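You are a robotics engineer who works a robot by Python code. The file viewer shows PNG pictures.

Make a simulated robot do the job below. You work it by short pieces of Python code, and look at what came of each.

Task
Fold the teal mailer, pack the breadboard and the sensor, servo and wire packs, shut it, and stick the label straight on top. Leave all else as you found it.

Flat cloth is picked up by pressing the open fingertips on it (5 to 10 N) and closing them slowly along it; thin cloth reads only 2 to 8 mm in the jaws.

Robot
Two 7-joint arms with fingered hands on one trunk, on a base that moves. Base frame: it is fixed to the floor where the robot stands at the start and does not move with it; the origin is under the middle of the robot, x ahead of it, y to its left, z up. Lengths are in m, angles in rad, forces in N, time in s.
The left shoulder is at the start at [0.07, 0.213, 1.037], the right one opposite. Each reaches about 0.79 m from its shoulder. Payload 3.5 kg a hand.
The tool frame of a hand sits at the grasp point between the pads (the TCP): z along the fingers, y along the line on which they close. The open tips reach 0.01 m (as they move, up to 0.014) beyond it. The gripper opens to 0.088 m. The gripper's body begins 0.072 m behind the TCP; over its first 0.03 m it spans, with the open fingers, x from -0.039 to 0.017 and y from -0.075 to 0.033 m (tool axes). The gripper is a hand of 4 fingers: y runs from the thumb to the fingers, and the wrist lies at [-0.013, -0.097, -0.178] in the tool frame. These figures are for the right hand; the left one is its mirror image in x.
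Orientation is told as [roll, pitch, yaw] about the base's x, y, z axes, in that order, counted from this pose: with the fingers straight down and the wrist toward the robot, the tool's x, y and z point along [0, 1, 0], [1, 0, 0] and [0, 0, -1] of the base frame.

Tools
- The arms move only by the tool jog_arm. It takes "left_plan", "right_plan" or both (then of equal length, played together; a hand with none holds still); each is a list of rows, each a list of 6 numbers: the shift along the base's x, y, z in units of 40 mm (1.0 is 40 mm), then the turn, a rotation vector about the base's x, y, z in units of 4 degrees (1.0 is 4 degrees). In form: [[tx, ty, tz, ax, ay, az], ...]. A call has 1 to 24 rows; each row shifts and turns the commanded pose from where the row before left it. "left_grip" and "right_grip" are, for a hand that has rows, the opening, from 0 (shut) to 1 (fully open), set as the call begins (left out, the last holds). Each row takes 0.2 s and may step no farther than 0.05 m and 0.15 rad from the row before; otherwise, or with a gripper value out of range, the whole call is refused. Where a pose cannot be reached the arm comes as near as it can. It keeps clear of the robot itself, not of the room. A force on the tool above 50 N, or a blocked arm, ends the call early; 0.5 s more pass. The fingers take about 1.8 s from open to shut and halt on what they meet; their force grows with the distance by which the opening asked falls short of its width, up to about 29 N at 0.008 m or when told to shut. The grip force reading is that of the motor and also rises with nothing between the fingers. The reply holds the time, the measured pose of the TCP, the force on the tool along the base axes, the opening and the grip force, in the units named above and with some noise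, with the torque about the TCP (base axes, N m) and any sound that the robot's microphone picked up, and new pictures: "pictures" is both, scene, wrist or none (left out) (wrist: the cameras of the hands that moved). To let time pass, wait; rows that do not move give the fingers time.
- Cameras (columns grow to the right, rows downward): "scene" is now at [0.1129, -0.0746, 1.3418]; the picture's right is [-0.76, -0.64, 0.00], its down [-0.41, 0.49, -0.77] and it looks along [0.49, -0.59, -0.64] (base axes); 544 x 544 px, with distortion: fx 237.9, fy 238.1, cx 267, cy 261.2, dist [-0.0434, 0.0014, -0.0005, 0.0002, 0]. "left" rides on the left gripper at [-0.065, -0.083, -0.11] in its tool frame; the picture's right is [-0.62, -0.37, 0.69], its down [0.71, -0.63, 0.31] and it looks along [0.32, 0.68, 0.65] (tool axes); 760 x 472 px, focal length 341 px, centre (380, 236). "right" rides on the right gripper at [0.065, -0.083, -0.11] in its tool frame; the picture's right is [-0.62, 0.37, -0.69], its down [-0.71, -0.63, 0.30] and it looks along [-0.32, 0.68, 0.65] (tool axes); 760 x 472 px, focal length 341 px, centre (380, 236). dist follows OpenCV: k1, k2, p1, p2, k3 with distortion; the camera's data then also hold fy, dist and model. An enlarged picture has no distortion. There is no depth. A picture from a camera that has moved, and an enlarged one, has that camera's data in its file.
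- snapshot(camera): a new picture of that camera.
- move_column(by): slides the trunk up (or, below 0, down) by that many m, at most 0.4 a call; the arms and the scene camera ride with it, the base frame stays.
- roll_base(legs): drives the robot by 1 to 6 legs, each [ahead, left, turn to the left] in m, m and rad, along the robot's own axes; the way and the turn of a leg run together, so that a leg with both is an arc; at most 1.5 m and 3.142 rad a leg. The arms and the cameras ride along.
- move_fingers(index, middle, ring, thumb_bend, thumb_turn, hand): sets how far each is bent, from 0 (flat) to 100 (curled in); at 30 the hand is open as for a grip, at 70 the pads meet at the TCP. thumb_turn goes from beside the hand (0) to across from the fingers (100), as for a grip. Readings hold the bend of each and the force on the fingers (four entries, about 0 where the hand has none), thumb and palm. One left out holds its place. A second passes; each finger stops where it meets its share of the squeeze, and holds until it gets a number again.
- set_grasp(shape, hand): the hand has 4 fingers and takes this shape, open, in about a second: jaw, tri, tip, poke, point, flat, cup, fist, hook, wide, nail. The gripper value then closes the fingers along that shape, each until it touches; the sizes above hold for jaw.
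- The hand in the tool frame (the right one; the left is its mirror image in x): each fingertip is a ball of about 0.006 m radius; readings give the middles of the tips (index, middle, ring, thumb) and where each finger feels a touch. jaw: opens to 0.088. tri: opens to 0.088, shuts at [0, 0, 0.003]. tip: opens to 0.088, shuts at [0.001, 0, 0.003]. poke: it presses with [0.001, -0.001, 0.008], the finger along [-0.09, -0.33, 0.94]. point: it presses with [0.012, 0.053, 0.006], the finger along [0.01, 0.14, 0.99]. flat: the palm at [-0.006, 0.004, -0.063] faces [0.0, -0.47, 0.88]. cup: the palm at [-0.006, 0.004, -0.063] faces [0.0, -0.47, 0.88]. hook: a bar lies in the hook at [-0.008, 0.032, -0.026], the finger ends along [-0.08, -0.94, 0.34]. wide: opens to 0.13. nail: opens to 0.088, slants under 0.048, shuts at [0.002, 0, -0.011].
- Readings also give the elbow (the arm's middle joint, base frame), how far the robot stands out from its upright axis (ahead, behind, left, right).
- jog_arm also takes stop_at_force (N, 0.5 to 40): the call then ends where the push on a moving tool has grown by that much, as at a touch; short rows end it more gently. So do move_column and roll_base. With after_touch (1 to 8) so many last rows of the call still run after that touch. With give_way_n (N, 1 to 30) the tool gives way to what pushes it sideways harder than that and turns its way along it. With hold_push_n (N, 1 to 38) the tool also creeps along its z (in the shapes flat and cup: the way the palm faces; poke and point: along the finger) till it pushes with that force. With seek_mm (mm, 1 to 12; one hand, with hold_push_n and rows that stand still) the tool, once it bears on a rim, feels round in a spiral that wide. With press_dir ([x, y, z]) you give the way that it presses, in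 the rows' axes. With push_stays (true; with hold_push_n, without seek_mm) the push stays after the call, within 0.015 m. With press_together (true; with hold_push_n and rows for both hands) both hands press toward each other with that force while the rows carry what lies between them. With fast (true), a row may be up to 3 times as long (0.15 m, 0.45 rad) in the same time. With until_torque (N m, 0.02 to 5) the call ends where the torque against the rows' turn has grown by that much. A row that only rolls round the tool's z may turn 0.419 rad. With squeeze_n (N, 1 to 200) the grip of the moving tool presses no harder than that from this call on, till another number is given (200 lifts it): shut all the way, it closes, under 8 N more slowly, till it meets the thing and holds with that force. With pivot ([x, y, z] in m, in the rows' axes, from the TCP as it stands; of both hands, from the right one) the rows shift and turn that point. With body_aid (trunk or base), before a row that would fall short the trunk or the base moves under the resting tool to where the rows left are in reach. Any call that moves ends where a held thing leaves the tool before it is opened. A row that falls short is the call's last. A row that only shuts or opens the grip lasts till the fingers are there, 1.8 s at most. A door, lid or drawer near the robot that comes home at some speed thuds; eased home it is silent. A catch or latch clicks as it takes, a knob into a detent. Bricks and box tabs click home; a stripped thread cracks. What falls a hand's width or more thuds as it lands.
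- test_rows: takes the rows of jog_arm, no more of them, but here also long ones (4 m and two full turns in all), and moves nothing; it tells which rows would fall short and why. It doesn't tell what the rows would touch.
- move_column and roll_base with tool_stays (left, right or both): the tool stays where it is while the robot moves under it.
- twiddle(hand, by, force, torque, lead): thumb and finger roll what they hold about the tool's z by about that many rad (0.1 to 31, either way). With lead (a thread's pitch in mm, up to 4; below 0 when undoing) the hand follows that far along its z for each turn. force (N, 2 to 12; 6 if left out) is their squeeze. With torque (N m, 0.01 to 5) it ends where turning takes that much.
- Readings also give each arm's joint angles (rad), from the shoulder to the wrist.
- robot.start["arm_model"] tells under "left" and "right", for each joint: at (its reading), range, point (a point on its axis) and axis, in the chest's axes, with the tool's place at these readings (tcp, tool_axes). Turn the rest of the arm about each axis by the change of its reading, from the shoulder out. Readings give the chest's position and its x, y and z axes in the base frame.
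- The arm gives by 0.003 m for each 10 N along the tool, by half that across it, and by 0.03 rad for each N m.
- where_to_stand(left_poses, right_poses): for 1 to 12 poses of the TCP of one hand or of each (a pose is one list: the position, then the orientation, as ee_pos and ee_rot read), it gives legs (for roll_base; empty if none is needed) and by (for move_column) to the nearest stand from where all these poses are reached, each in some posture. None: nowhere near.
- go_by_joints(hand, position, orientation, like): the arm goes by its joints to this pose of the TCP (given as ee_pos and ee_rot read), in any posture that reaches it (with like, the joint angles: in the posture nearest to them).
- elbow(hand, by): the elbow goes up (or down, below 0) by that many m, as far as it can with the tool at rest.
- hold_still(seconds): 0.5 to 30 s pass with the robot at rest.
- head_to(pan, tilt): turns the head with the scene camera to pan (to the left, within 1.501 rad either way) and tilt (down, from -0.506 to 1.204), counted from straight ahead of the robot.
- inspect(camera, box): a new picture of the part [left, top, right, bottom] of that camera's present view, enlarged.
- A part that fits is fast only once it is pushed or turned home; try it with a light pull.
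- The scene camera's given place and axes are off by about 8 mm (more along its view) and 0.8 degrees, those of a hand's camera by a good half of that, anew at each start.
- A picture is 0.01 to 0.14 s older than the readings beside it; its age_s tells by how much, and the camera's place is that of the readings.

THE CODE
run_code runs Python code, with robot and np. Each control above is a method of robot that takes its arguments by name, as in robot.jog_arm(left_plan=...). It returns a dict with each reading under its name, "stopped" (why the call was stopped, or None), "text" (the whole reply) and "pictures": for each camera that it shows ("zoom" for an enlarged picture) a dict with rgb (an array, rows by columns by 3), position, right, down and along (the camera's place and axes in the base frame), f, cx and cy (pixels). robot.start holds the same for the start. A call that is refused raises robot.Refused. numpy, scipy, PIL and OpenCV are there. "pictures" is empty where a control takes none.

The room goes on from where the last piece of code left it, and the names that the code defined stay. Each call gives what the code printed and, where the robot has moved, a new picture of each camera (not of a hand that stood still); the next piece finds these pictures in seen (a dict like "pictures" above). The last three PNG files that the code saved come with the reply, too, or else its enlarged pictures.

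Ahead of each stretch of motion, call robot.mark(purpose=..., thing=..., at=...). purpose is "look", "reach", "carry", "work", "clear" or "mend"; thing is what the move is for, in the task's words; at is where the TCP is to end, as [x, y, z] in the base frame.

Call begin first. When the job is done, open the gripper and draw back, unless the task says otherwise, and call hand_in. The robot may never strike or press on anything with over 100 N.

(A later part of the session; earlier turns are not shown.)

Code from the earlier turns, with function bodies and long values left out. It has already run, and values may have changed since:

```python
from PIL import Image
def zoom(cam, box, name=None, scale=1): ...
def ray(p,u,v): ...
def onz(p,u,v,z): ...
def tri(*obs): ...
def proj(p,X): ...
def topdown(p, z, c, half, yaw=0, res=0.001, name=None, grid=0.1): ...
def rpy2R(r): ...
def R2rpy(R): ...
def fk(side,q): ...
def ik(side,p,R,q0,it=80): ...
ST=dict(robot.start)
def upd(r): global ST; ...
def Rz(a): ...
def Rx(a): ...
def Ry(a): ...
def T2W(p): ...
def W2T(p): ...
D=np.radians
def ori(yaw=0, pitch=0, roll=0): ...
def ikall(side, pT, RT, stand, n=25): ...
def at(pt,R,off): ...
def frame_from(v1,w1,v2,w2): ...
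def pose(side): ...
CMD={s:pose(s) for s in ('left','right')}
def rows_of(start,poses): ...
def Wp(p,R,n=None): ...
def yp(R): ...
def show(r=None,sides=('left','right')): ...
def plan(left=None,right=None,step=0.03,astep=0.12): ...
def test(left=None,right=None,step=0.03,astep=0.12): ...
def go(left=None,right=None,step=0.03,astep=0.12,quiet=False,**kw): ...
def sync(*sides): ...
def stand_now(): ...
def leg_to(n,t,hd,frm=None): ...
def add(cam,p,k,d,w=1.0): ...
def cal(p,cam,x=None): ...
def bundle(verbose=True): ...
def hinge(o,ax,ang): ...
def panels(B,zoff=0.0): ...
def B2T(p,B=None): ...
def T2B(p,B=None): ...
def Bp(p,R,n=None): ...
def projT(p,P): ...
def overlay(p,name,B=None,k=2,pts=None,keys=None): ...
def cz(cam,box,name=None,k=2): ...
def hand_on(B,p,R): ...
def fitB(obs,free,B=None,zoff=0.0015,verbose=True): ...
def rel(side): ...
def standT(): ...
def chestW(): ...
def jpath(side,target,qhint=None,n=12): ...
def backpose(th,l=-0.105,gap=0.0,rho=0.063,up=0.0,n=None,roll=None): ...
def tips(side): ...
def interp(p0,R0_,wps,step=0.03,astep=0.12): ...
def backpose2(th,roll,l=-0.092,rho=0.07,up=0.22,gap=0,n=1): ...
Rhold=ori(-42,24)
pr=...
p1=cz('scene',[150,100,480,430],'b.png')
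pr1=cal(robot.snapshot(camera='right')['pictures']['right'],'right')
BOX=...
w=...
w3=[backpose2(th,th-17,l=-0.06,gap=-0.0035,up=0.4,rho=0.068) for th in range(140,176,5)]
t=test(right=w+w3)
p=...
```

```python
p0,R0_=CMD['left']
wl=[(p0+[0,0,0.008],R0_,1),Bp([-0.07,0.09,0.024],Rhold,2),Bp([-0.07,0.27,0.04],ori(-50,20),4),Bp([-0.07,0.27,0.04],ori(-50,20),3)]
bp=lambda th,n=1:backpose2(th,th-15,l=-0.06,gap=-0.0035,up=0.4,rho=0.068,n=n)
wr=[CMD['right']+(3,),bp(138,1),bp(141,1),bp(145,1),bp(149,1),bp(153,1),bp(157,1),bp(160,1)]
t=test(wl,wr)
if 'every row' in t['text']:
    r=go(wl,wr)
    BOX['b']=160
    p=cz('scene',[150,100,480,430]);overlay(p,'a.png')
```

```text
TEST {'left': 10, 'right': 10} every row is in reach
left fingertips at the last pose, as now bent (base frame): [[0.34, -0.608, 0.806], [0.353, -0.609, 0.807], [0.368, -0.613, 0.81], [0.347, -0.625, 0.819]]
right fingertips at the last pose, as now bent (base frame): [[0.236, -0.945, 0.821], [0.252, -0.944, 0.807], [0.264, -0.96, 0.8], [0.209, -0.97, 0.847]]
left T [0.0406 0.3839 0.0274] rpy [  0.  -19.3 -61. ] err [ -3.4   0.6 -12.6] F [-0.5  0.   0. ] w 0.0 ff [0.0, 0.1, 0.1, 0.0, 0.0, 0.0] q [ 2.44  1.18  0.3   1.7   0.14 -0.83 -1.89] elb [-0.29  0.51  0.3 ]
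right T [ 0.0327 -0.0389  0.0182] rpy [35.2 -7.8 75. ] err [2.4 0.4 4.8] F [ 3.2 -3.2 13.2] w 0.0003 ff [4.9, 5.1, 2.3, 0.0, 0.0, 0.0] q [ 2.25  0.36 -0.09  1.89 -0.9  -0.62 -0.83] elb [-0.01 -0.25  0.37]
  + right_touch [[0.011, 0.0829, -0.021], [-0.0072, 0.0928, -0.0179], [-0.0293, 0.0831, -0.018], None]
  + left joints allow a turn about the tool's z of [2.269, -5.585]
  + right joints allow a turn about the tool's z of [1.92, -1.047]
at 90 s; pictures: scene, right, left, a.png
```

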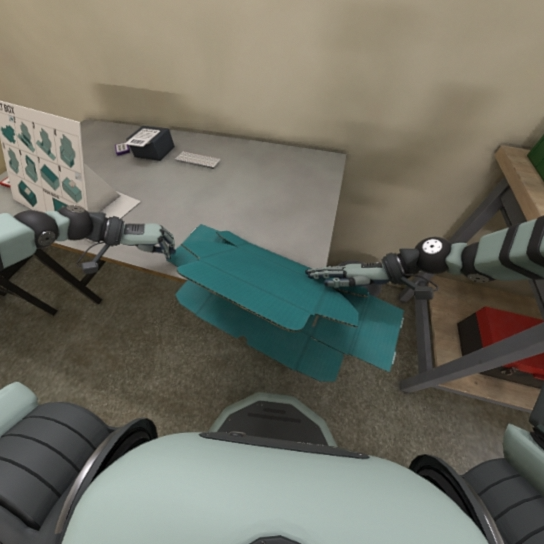

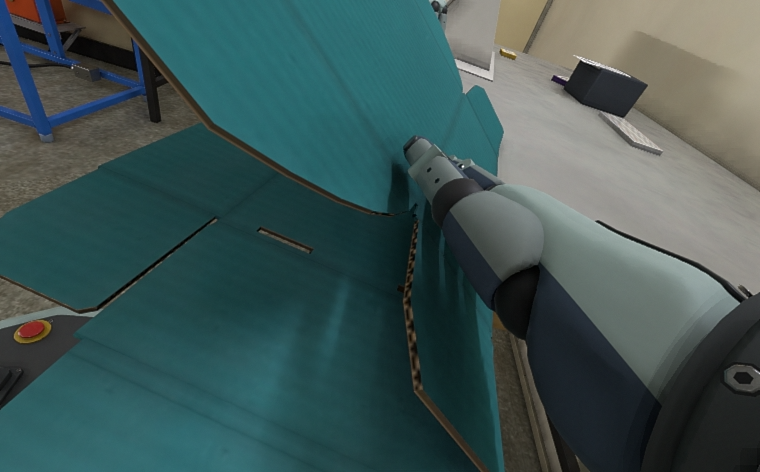

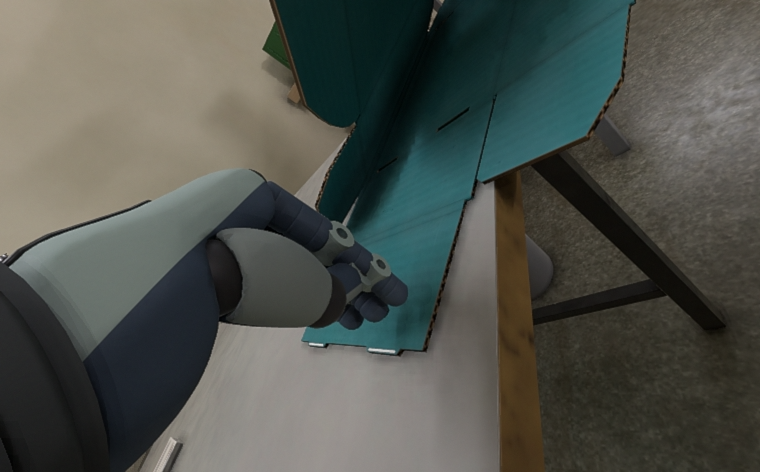

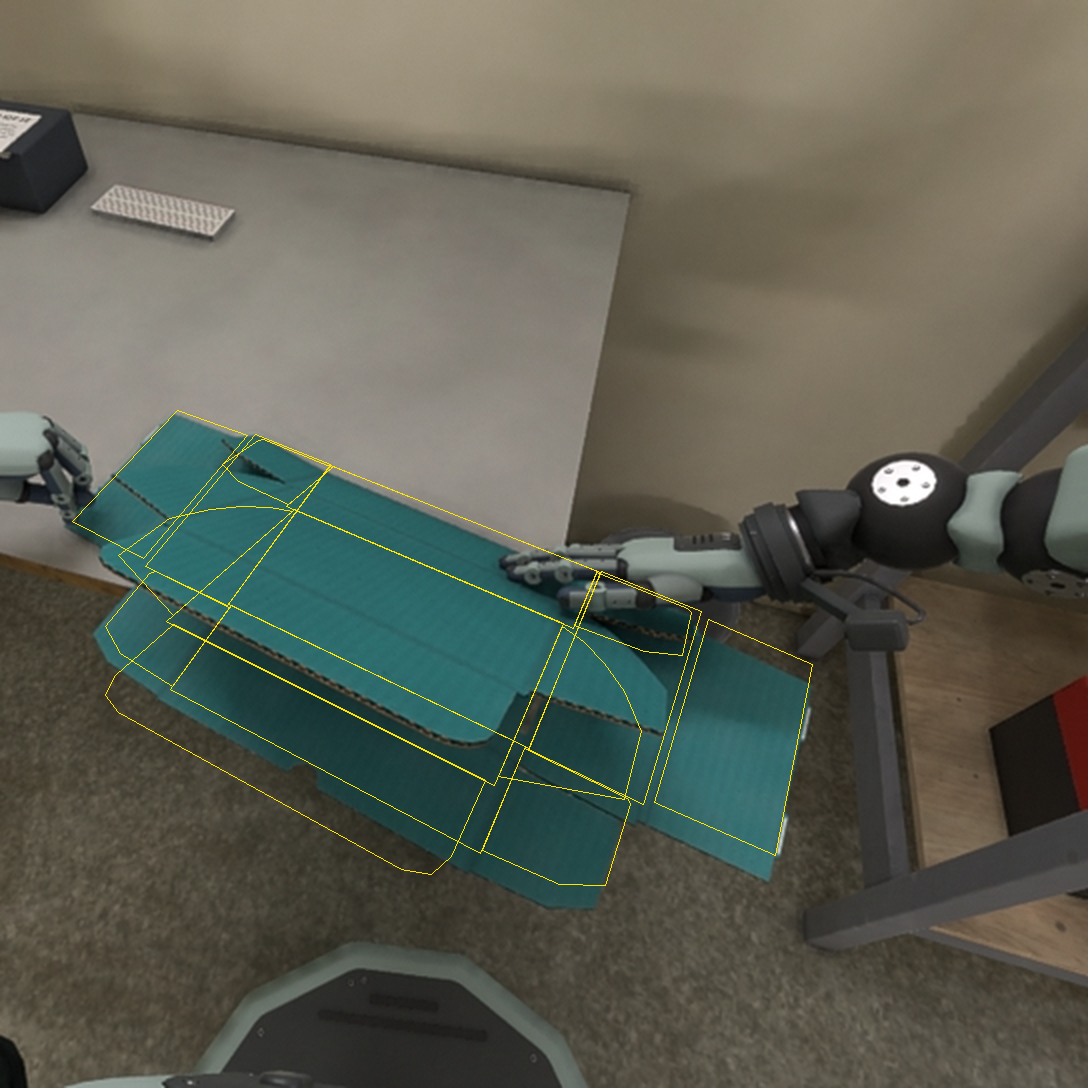

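```python
pr=cal(seen['right'],'right');pl=cal(seen['left'],'left')
BOX=fitB([(p,2,'iR',3,(769,880)),(p,2,'iR',2,(810,683)),(p,2,'efR',3,(596,907)),(p,2,'iL',2,(174,414)),(p,2,'efL',3,(94,634)),(p,2,'flR',5,(662,732)),(p,2,'flL',5,(112,477)),(p,2,'ebL',3,(222,440)),(pr,1,'flR',4,(211,126)),(pr,1,'ebR',3,(417,388)),(pl,1,'iL',3,(424,350)),(pl,1,'iL',2,(303,341))],['n','t','yaw','b','lid'],dict(BOX,b=140))
print(tips('right'),tips('left'))
sync('left')
r=go(right=[bp(136,2)])
print(B2T([-0.036,0.04,0]))
```

```text
fit {'n': 0.0489, 't': 0.1078, 'yaw': -12.0555, 'b': 129.8813, 'lid': 19.9406} res [-1.1  2.1  0.4  2.3 -2.6  1.9 -0.3  0.3 -0.7 -0.4 -3.8  5.6  0.7  4.1  0.3 -0.3  8.9 -0.  -6.4  2.7  1.9 -2.8 -0.  -2.7]
[[ 0.0245 -0.068   0.0558]
 [ 0.0376 -0.0568  0.0447]
 [ 0.0553 -0.0678  0.0307]
 [ 0.0112 -0.1069  0.0757]] [[-0.0729  0.2703  0.0245]
 [-0.0616  0.2778  0.0264]
 [-0.0467  0.282   0.0276]
 [-0.0575  0.2611  0.0373]]
right T [ 0.0261 -0.0375  0.0468] rpy [59.2 -3.8 72.5] err [0.8 0.8 0.2] F [ 1.7 -0.5  1.7] w 0.0003 ff [0.1, 2.0, 0.0, 0.1, 0.0, 0.0] q [ 2.07  0.53  0.13  1.69 -0.97 -0.93 -0.37] elb [-0.   -0.29  0.32]
  + right_touch [None, [-0.0142, 0.0775, -0.0024], None, None]
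  + right joints allow a turn about the tool's z of [3.316, -0.698]
[0.022  0.1545 0.    ]
at 93 s; pictures: scene, right
```

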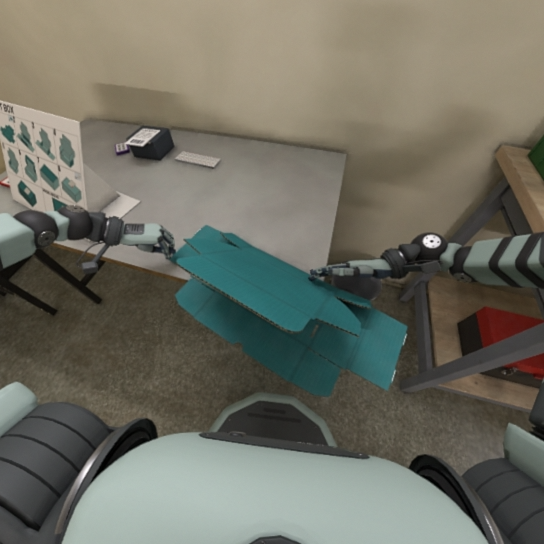

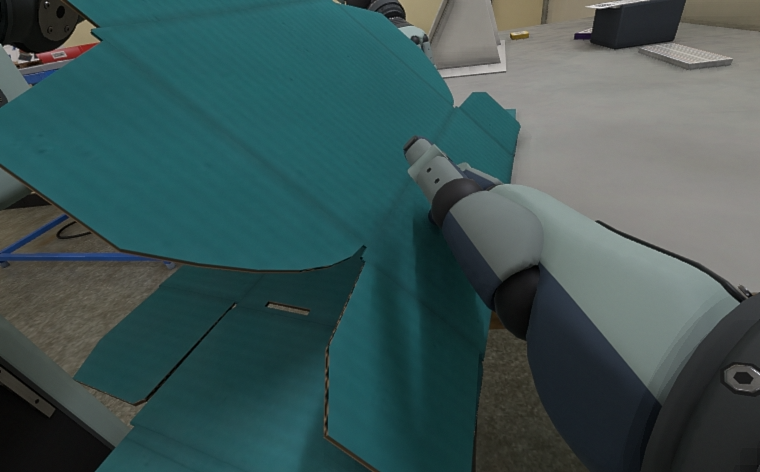

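```python
p=cz('scene',[150,130,450,430]);overlay(p,'a.png')
pr=cal(seen['right'],'right');pl=cal(robot.snapshot(camera='left')['pictures']['left'],'left');overlay(pl,'b.png',k=1.5);overlay(pr,'c.png',k=1.5)
```

```text
at 93 s; pictures: a.png, b.png, c.png
```

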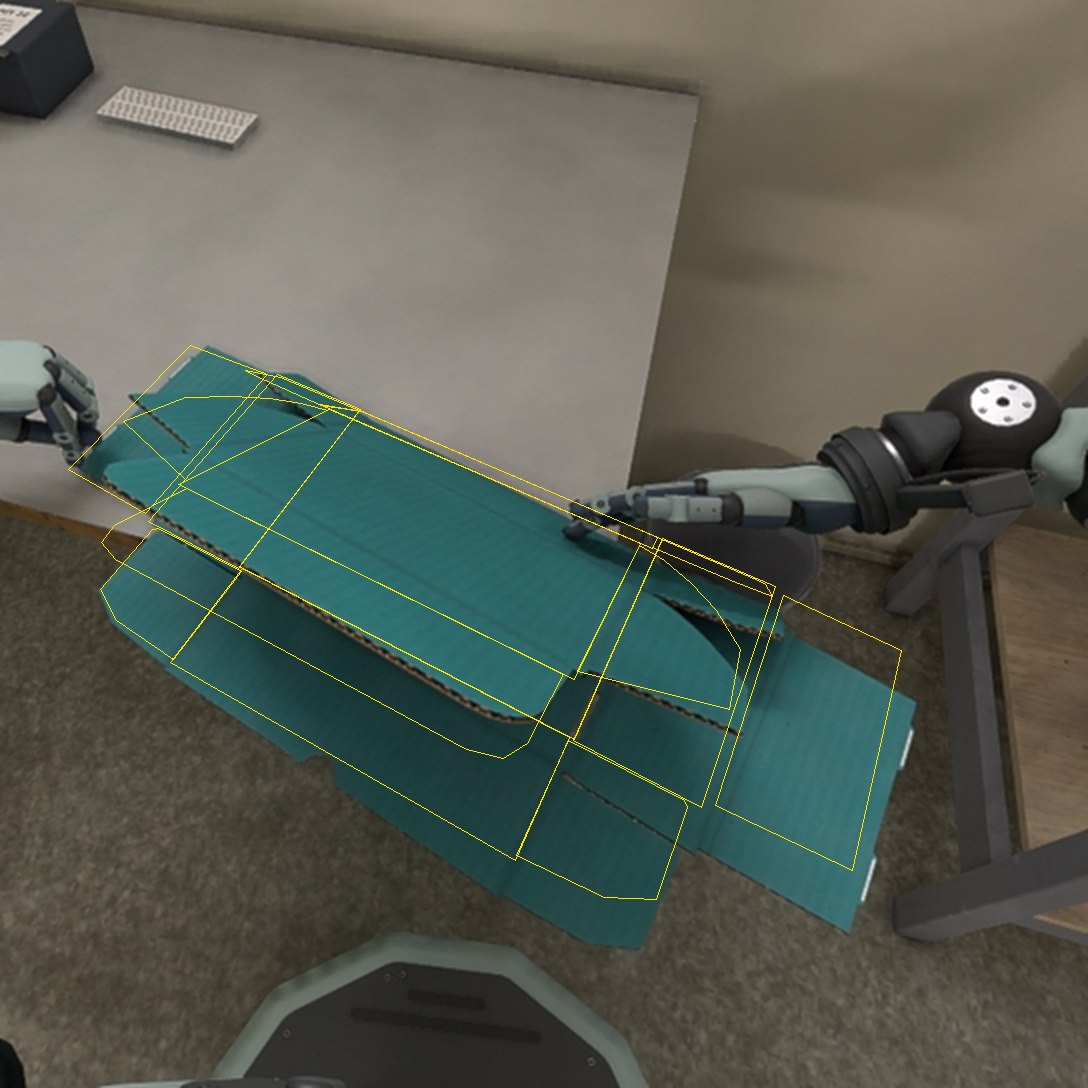

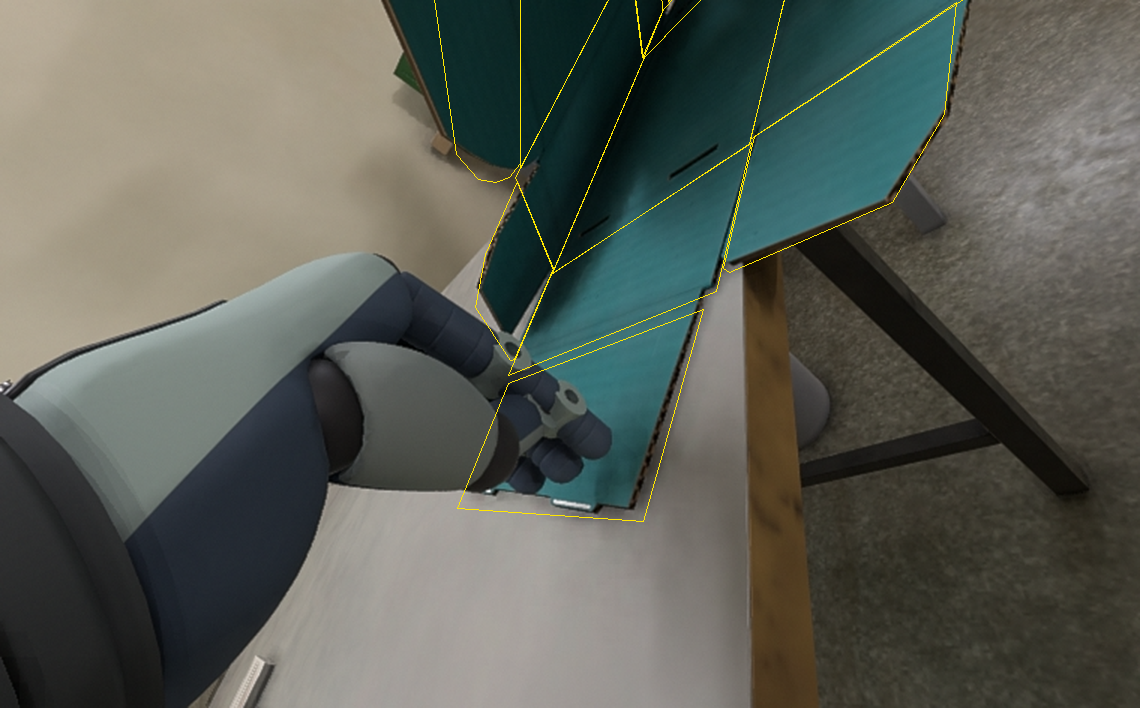

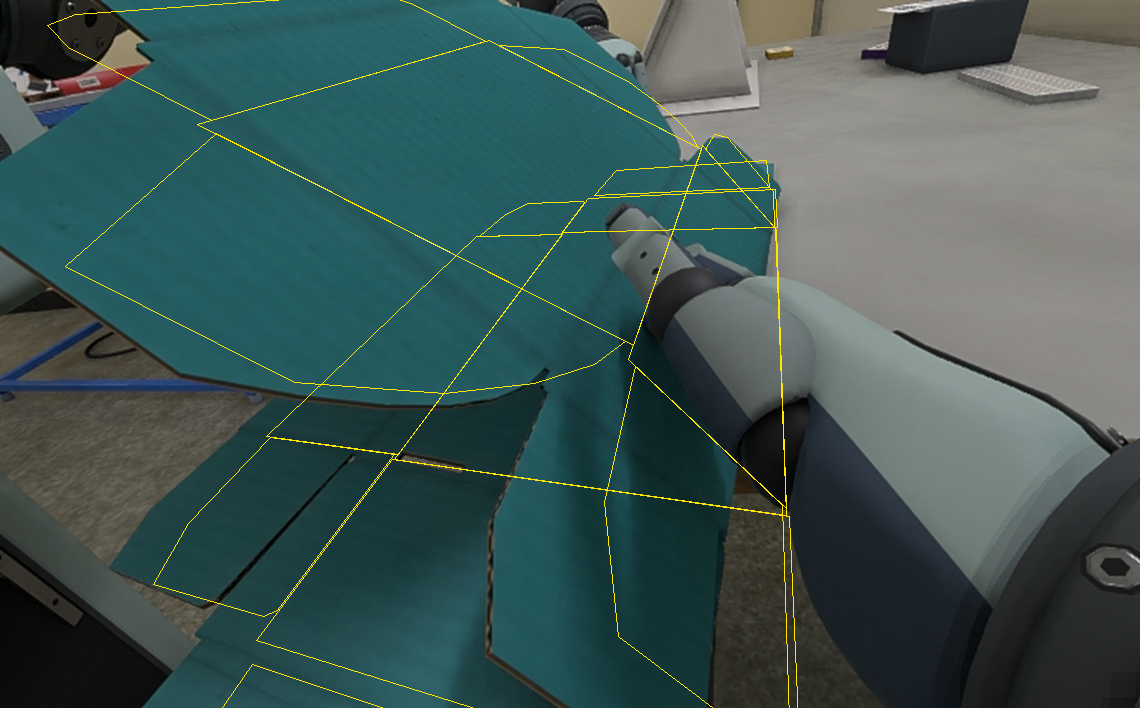

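```python
_panels=panels
def panels(B,zoff=0.0):
    P=_panels(B,zoff)
    if B.get('rx') or B.get('ry'):
        c=np.array([B['n'],B['t'],0.0015+B.get('z',0)]);R=Rx(D(B.get('rx',0)))@Ry(D(B.get('ry',0)))
        P={k:(v-c)@R.T+c for k,v in P.items()}
    return P
ob=[(p,2,'iR',3,(850,932)),(p,2,'iR',2,(916,703)),(p,2,'efR',3,(640,948)),(p,2,'iL',2,(207,346)),(p,2,'efL',3,(101,592)),(p,2,'flR',5,(742,735)),(p,2,'flL',5,(129,395)),(p,2,'ebR',3,(783,636)),(pl,1.5,'iL',3,(632,507)),(pl,1.5,'efL',3,(888,198)),(pr,1.5,'flR',4,(181,376)),(pr,1.5,'ebR',3,(489,654)),(pr,1.5,'efR',3,(111,570))]
Bt=fitB(ob,['n','t','yaw','b','lid','z','rx','ry','oL'])
print(panels(Bt)['base'])
BOX=dict(Bt);print(tips('right'),tips('left'))
```

```text
fit {'n': 0.0342, 't': 0.1021, 'yaw': -15.78, 'b': 125.2694, 'lid': 18.8875, 'z': 0.0013, 'rx': 0.2107, 'ry': -1.0219, 'oL': -1.1762} res [-2.5 -0.8 -0.8 -1.  -1.2 -0.7 -0.2 -1.  -1.  -2.  -2.5  1.2  1.1  2.3 -0.3 -0.4  1.  -1.3 -0.  -1.1  1.5 -4.  -1.2  3.6  0.7  0.9]
[[-0.0758  0.0049  0.0005]
 [-0.0087  0.2426  0.0026]
 [ 0.1443  0.1993  0.0051]
 [ 0.0772 -0.0383  0.0031]]
[[ 0.0451 -0.0571  0.0701]
 [ 0.0451 -0.0589  0.0442]
 [ 0.0601 -0.0575  0.0377]
 [ 0.048  -0.0939  0.0981]] [[-0.0775  0.2748  0.0245]
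 [-0.0667  0.283   0.0263]
 [-0.0521  0.2882  0.0276]
 [-0.0616  0.2667  0.0373]]
at 93 s; pictures: none, as the robot has not moved
```

```python
print(ST['right_fingertips'],ST['right_bend'])
for k in ('z','rx','ry','oL'): BOX[k]=0.
hold=np.array([-0.04,0.185,0.0]);Rhold=ori(-48,20)
robot.mark(purpose='mend',thing='teal mailer',at=T2W(B2T(hold)).tolist())
go(left=[Bp(hold+[0,0,0.02],Rhold,4),Bp(hold+[0,0,0.0125],Rhold,1)],quiet=True)
r=go(left=[Bp(hold+[0,0,0.0105],Rhold,4)],hold_push_n=22,press_dir=[0,0,-1],push_stays=True)
print(ST['right_fingertips'],ST['right_bend'])
w=[backpose2(th,ro,l=l,gap=g,up=u,rho=0.068) for th,ro,l,g,u in ((120,112,-0.06,0,0.38),(108,102,-0.06,0.002,0.36),(96,92,-0.062,0.003,0.34),(84,82,-0.066,0.004,0.3),(72,74,-0.072,0.005,0.27),(60,68,-0.08,0.006,0.25),(50,62,-0.09,0.008,0.22))]
t=test(right=w)
if 'every row' in t['text'] and ST['left_contact_force'][2]>10:
    robot.mark(purpose='clear',thing='teal mailer, back wall',at=w[-1][0].tolist())
    r=go(right=w+[w[-1][:2]+(3,)])
    print(tips('right'))
    p=cz('scene',[150,100,480,430]);overlay(p,'a.png',dict(BOX,b=62,lid=10))
```

```text
[[0.009, 0.0812, -0.02], [-0.0131, 0.0777, -0.0069], [-0.0265, 0.0791, -0.0164], [0.0331, 0.0464, -0.039]] [0.0, 9.0, 1.0, 70.0, 1.0]
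left T [0.049  0.2912 0.0109] rpy [  0.4 -20.8 -64.3] err [2.9 0.1 0.4] F [-3.7  2.1 25.2] w 0.0 ff [29.3, 0.0, 0.0, 0.0, 0.0, 0.0] q [ 2.24  1.08  0.44  1.88  0.02 -0.6  -1.82] elb [-0.25  0.5   0.3 ]
  + left_still pressing with 22
  + left_touch [[-0.0067, -0.0058, 0.0024], None, None, None]
  + right_touch [[0.0124, 0.0809, -0.0147], None, None, None]
  + left joints allow a turn about the tool's z of [2.269, -5.411]
[[0.0103, 0.0803, -0.0205], [-0.009, 0.0891, -0.0165], [-0.0267, 0.0784, -0.0164], [0.0334, 0.0471, -0.0385]] [0.0, 0.0, 2.0, 70.0, 0.0]
TEST {'right': 11} every row is in reach
right fingertips at the last pose, as now bent (base frame): [[0.301, -1.042, 0.837], [0.297, -1.028, 0.822], [0.282, -1.029, 0.808], [0.294, -1.083, 0.855]]
right T [ 0.0853 -0.0904  0.0686] rpy [117.3   7.3  60.2] err [-0.9  1.3 -2.4] F [ 0.2 -0.6  0.1] w 0.0806 ff [0.0, 0.0, 0.0, 0.0, 0.0, 0.0] q [ 0.9   0.86  1.59  1.22 -1.07 -1.42  0.81] elb [-0.06 -0.36  0.09]
  + left_mean force [-2.07, -0.35, 21.28]
  + left_still pressing with 22
  + left_touch [[-0.0073, -0.0069, 0.0016], None, None, None]
  + right_mean force [0.08, 0.14, -0.16]
  + right joints allow a turn about the tool's z of [1.571, -0.873]
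[[ 0.1419 -0.0993  0.0571]
 [ 0.1327 -0.0901  0.0418]
 [ 0.123  -0.0998  0.0272]
 [ 0.1613 -0.1366  0.0745]]
at 100 s; pictures: scene, right, left, a.png
```

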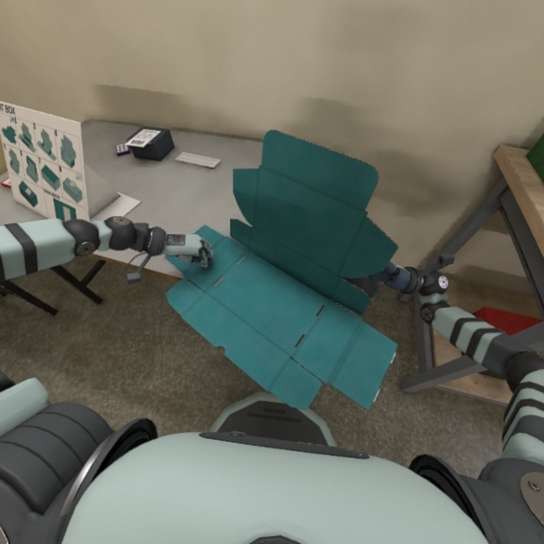

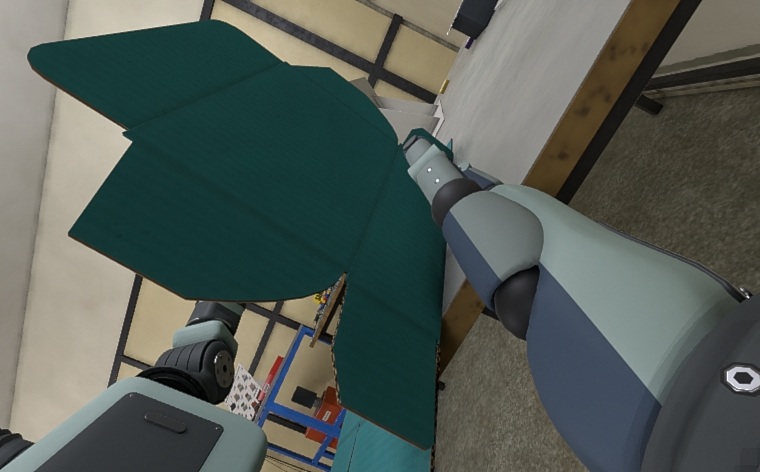

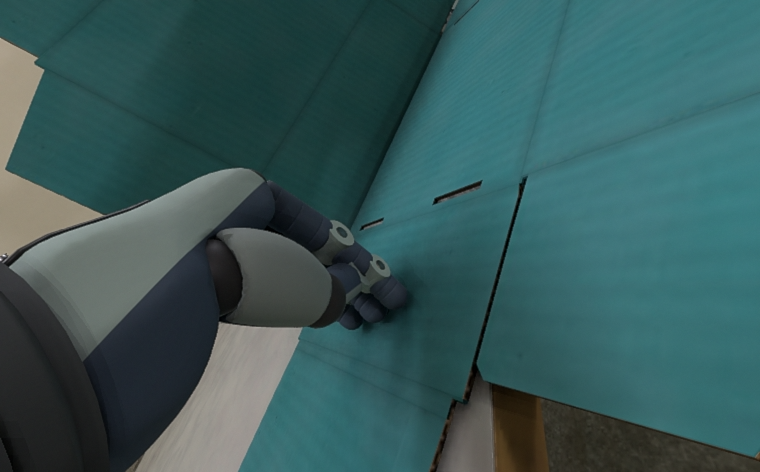

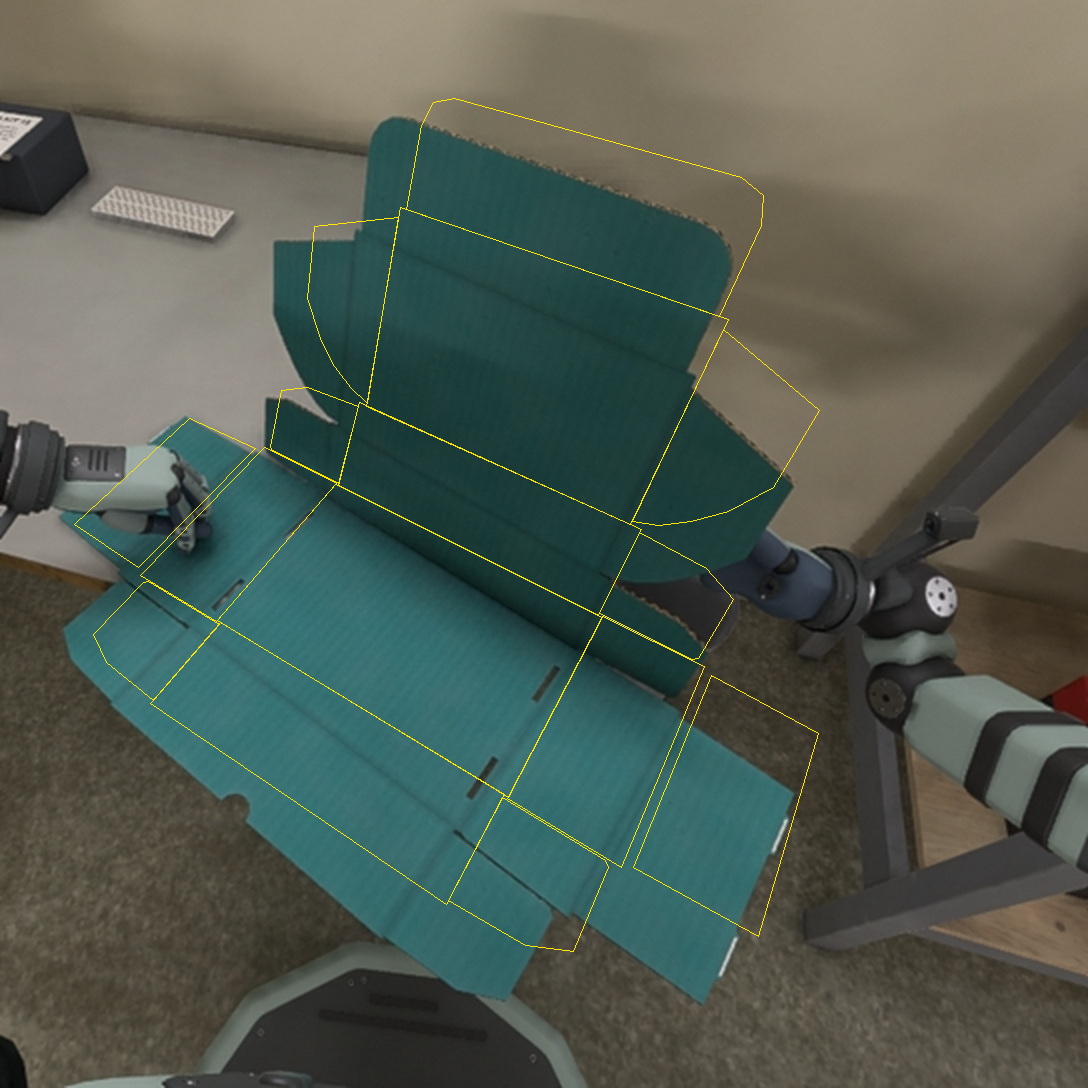

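```python
pr=cal(seen['right'],'right');pl=cal(seen['left'],'left')
ob=[(p,2,'iR',3,(705,1003)),(p,2,'iR',2,(794,794)),(p,2,'efR',3,(507,1000)),(p,2,'iL',2,(184,415)),(p,2,'efL',3,(64,630)),(p,2,'flR',5,(792,486)),(p,2,'flL',5,(274,241)),(p,2,'ebL',3,(266,399)),(p,2,'lid',2,(355,230)),(p,2,'lid',3,(696,377)),(pr,1,'flR',5,(69,235)),(pr,1,'flR',4,(186,299)),(pr,1,'ebR',3,(340,405)),(pl,1,'flR',5,(6,168))][:-1]
BOX=fitB(ob,['n','t','yaw','b','lid'],dict(BOX,b=70,lid=10,yaw=-22))
Bt=fitB(ob,['n','t','yaw','b','lid','z','rx','ry','flR','flL','ebR'])
overlay(pr,'a.png',k=1.5);print(panels(BOX)['base'])
```

```text
fit {'n': 0.0122, 't': 0.118, 'yaw': -20.7191, 'b': 72.7594, 'lid': 9.2947} res [-0.5 -0.3  0.1 -0.8  0.  -1.   1.2  0.8  0.8 -1.   0.3  0.2  0.9  1.7 -0.4  0.7 -0.4  1.7 -1.7  2.3 -0.1 -0.2  2.2 -3.3 -2.2  3.4]
fit {'n': 0.011, 't': 0.1186, 'yaw': -20.5449, 'b': 71.6212, 'lid': 8.7015, 'z': 0.001, 'rx': -0.014, 'ry': -0.2737, 'flR': 4.6063, 'flL': 2.2749, 'ebR': -2.2526} res [-0.6  0.1  0.  -0.9 -0.2 -0.3  0.   0.7 -0.3 -0.2 -0.4  0.3  0.5  1.  -1.1  0.3  1.1 -0.  -0.3 -0.1 -0.7  0.9  0.  -1.3  0.1  0.2]
[[-0.1059  0.0306  0.0015]
 [-0.0185  0.2616  0.0015]
 [ 0.1302  0.2054  0.0015]
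 [ 0.0428 -0.0257  0.0015]]
at 100 s; pictures: a.png
```

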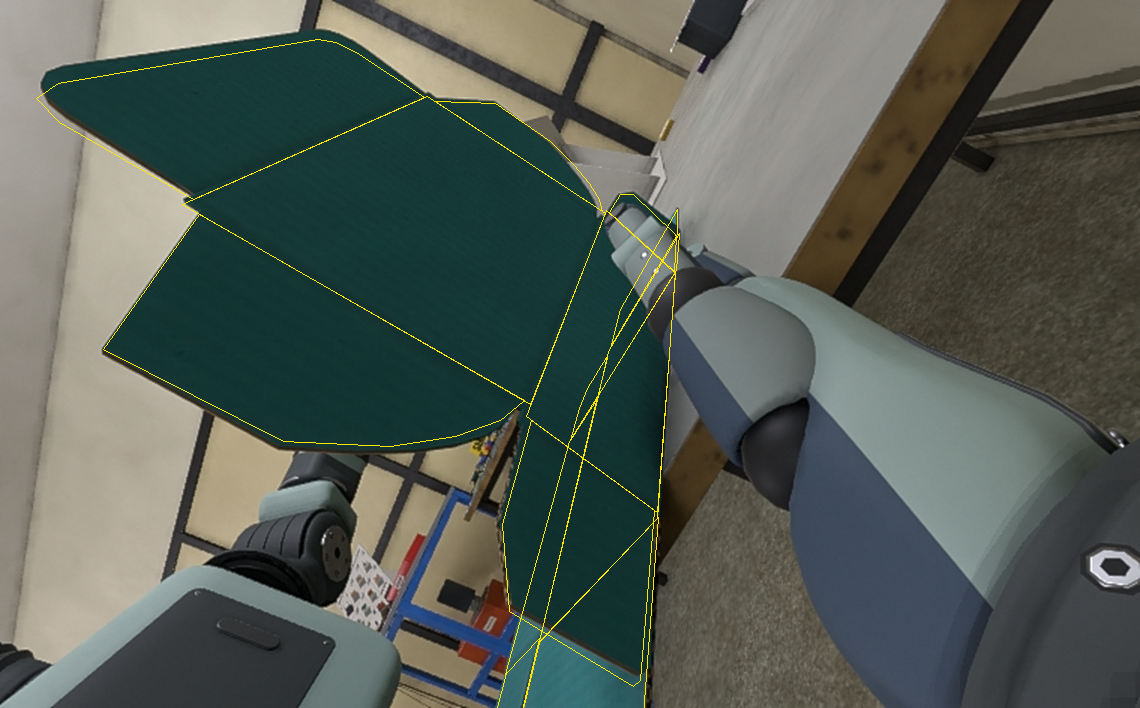

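```python
BOX.update(n=0.0115,t=0.1183,yaw=-20.6,b=72,lid=9)
RpB=Rz(D(102))@frame_from([0,0,1],[1,0,0],[0,1,0],[0,0,-1]);gB=np.array([0.045,-0.268,0.0])
B1=dict(BOX,n=0.085,t=0.142,yaw=8)
w1=[Bp([0.145,-0.272,0.0],RpB)];w2=[Bp(gB,RpB)];w3=[hand_on(dict(n=0.06,t=0.125,yaw=-8),gB,RpB),hand_on(B1,gB,RpB)]
t=test(right=w1+w2+w3)
for x in w1+w2+w3: print(W2T(x[0]),W2T(x[0]+x[1]@[-0.013,-0.097,-0.178]))
if 'every row' in t['text']:
    robot.mark(purpose='mend',thing='teal mailer, right side flap',at=w2[0][0].tolist())
    go(right=w1)
    r=upd(robot.set_grasp(shape='jaw',hand='right'))
    go(right=w2,step=0.02,right_grip=0.35)
    overlay(cal(robot.snapshot(camera='right')['pictures']['right'],'right'),'a.png',k=1.5)
```

```text
TEST {'right': 26} every row is in reach
right fingertips at the last pose, as now bent (base frame): [[0.301, -1.147, 0.696], [0.283, -1.144, 0.688], [0.265, -1.144, 0.697], [0.326, -1.166, 0.731]]
[ 0.0515 -0.1873  0.    ] [ 0.0121 -0.3614  0.097 ]
[-0.0407 -0.1484  0.    ] [-0.0801 -0.3225  0.097 ]
[ 0.0673 -0.1467  0.    ] [ 0.0667 -0.3251  0.097 ]
[ 0.1669 -0.1171  0.    ] [ 0.2155 -0.2888  0.097 ]
right T [ 0.0515 -0.1871 -0.0027] rpy [ 63.5  89.6 -35.3] err [ 0.   0.3 -2.7] F [-0.6  0.1 -0.6] w 0.0806 ff [0.0, 0.0, 0.0, 0.0, 0.1, 0.0] q [ 1.96  1.71  0.92  2.07  0.74 -0.52  0.81] elb [-0.22 -0.48  0.2 ]
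  + left_still pressing with 22
  + left_touch [[-0.0073, -0.0054, 0.0012], None, None, None]
  + right joints allow a turn about the tool's z of [2.967, -2.967]
right T [-0.0405 -0.1495 -0.003 ] rpy [ 49.6  89.8 -49.3] err [ 0.2 -1.1 -3. ] F [-0.4  1.2  0.5] w 0.0306 ff [0.1, 0.0, 0.0, 0.0, 0.0, 0.0] q [ 1.92  1.97  0.96  2.43  0.82 -0.34  0.83] elb [-0.29 -0.48  0.18]
  + left_still pressing with 22
  + left_touch [[-0.007, -0.0056, 0.0018], None, None, None]
  + right joints allow a turn about the tool's z of [1.92, -3.665]
at 106 s; pictures: scene, right, a.png
```

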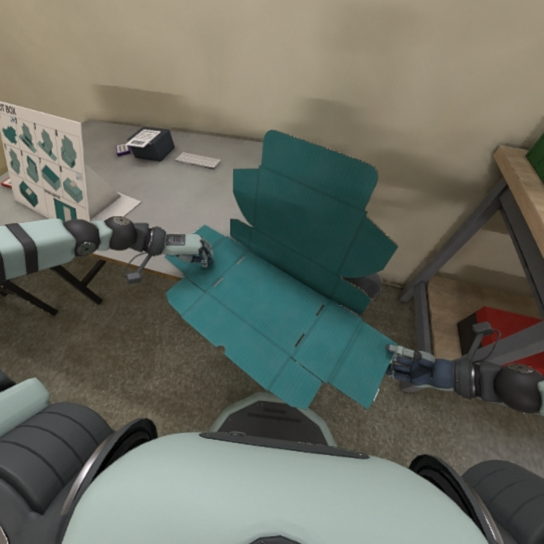

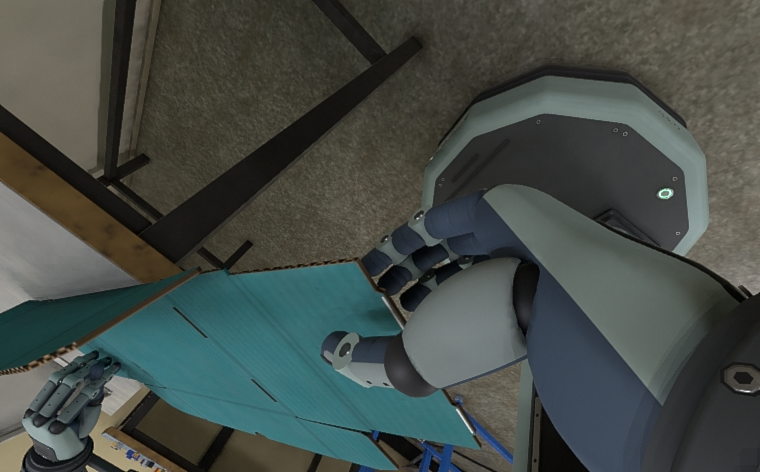

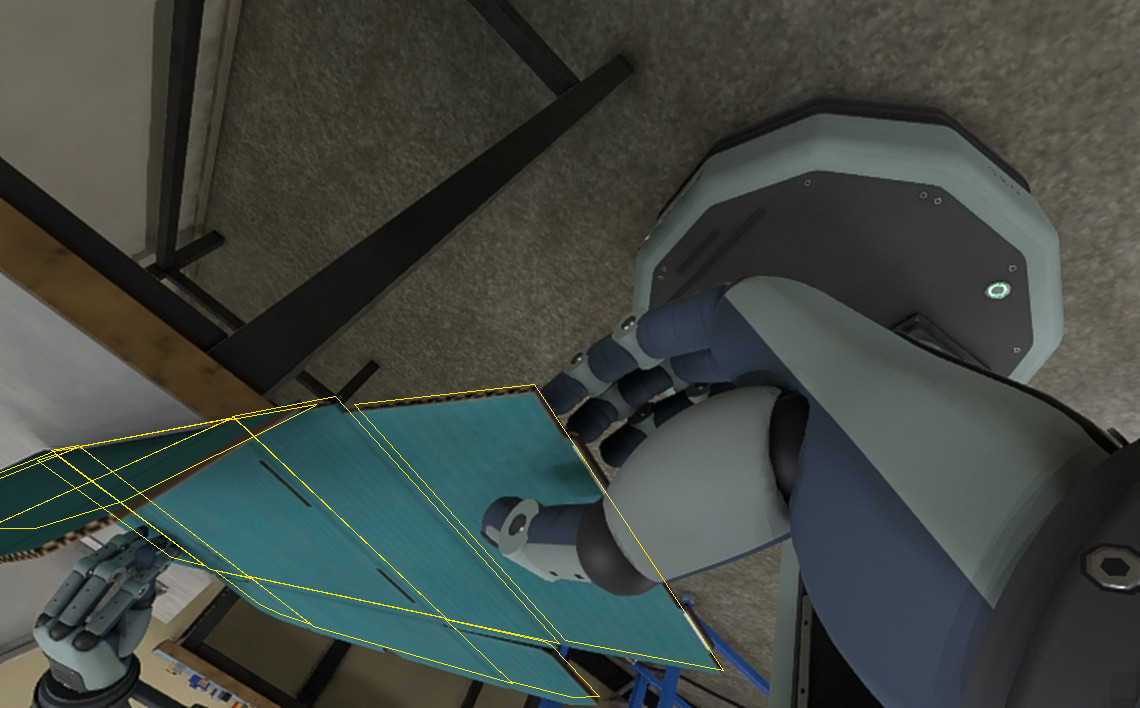

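```python
r=go(right=[CMD['right']+(1,)],right_grip=0.0,squeeze_n=25)
sync('left');p0,R0_=CMD['left']
hold=np.array([0.033,0.035,0.0]);Rhold=ori(-85,8)
Bm=dict(n=0.06,t=0.125,yaw=-8)
wl=[(p0+[0,0,0.02],R0_,2),hand_on(Bm,[-0.02,0.13,0.045],ori(-62,15))+(7,),hand_on(B1,hold+[0,0,0.04],Rhold)+(8,)]
wr=[CMD['right']+(2,),hand_on(Bm,gB,RpB)+(7,),hand_on(B1,gB,RpB)+(8,)]
t=test(wl,wr)
if 'every row' in t['text'] and ST['right_finger forces'][4]>3:
    robot.mark(purpose='carry',thing='teal mailer',at=wr[-1][0].tolist())
    go(wl,wr)
    BOX=dict(B1)
    p=cz('scene',[130,100,460,430]);overlay(p,'a.png')
```

```text
right T [-0.041  -0.1471 -0.0014] rpy [ 62.   89.6 -36.8] err [-0.4  1.3 -1.4] F [0.3 1.4 0.3] w 0.0 ff [10.2, 5.0, 4.9, 0.1, 20.5, 0.0] q [ 1.92  1.97  0.96  2.43  0.81 -0.34  0.83] elb [-0.29 -0.48  0.17]
  + left_mean force [-1.57, -0.9, 22.16]
  + left_still pressing with 22
  + left_touch [[-0.0069, -0.0056, 0.0024], None, None, None]
  + right_mean force [-0.08, -0.02, -0.14]
  + right_touch [[0.0037, 0.0011, 0.0029], [-0.0099, 0.0013, 0.0017], [-0.0232, 0.0005, 0.0013], [0.0007, -0.0021, 0.0024]]
  + right joints allow a turn about the tool's z of [1.92, -3.665]
TEST {'left': 17, 'right': 17} every row is in reach
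left fingertips at the last pose, as now bent (base frame): [[0.337, -0.818, 0.807], [0.35, -0.823, 0.808], [0.363, -0.832, 0.807], [0.34, -0.84, 0.816]]
right fingertips at the last pose, as now bent (base frame): [[0.295, -1.124, 0.773], [0.283, -1.124, 0.772], [0.268, -1.126, 0.773], [0.292, -1.125, 0.783]]
left T [0.1095 0.1824 0.0294] rpy [ -0.7  -7.3 -76.2] err [ -3.3   1.2 -10.6] F [-0.7 -0.5  0.5] w 0.0 ff [0.0, 0.0, 0.1, 0.1, 0.0, 0.0] q [ 2.14  0.57  0.64  1.68  0.07 -0.63 -1.6 ] elb [-0.13  0.41  0.35]
right T [ 0.1684 -0.1159 -0.0022] rpy [ 53.3  89.6 -17. ] err [ 1.5  1.2 -2.2] F [0.7 0.1 0.7] w 0.0 ff [13.7, 5.7, 4.3, 0.0, 24.7, 0.0] q [ 1.8   0.87  0.83  1.3   0.5  -1.13  0.68] elb [-0.02 -0.36  0.25]
  + right_touch [[0.0061, 0.0019, 0.0032], [-0.0066, -0.0002, 0.0022], [-0.0228, -0.0021, -0.0013], [0.0007, -0.0023, 0.0018]]
  + left joints allow a turn about the tool's z of [2.269, -3.316]
  + right joints allow a turn about the tool's z of [0.873, -2.094]
at 112 s; pictures: scene, right, left, a.png
```

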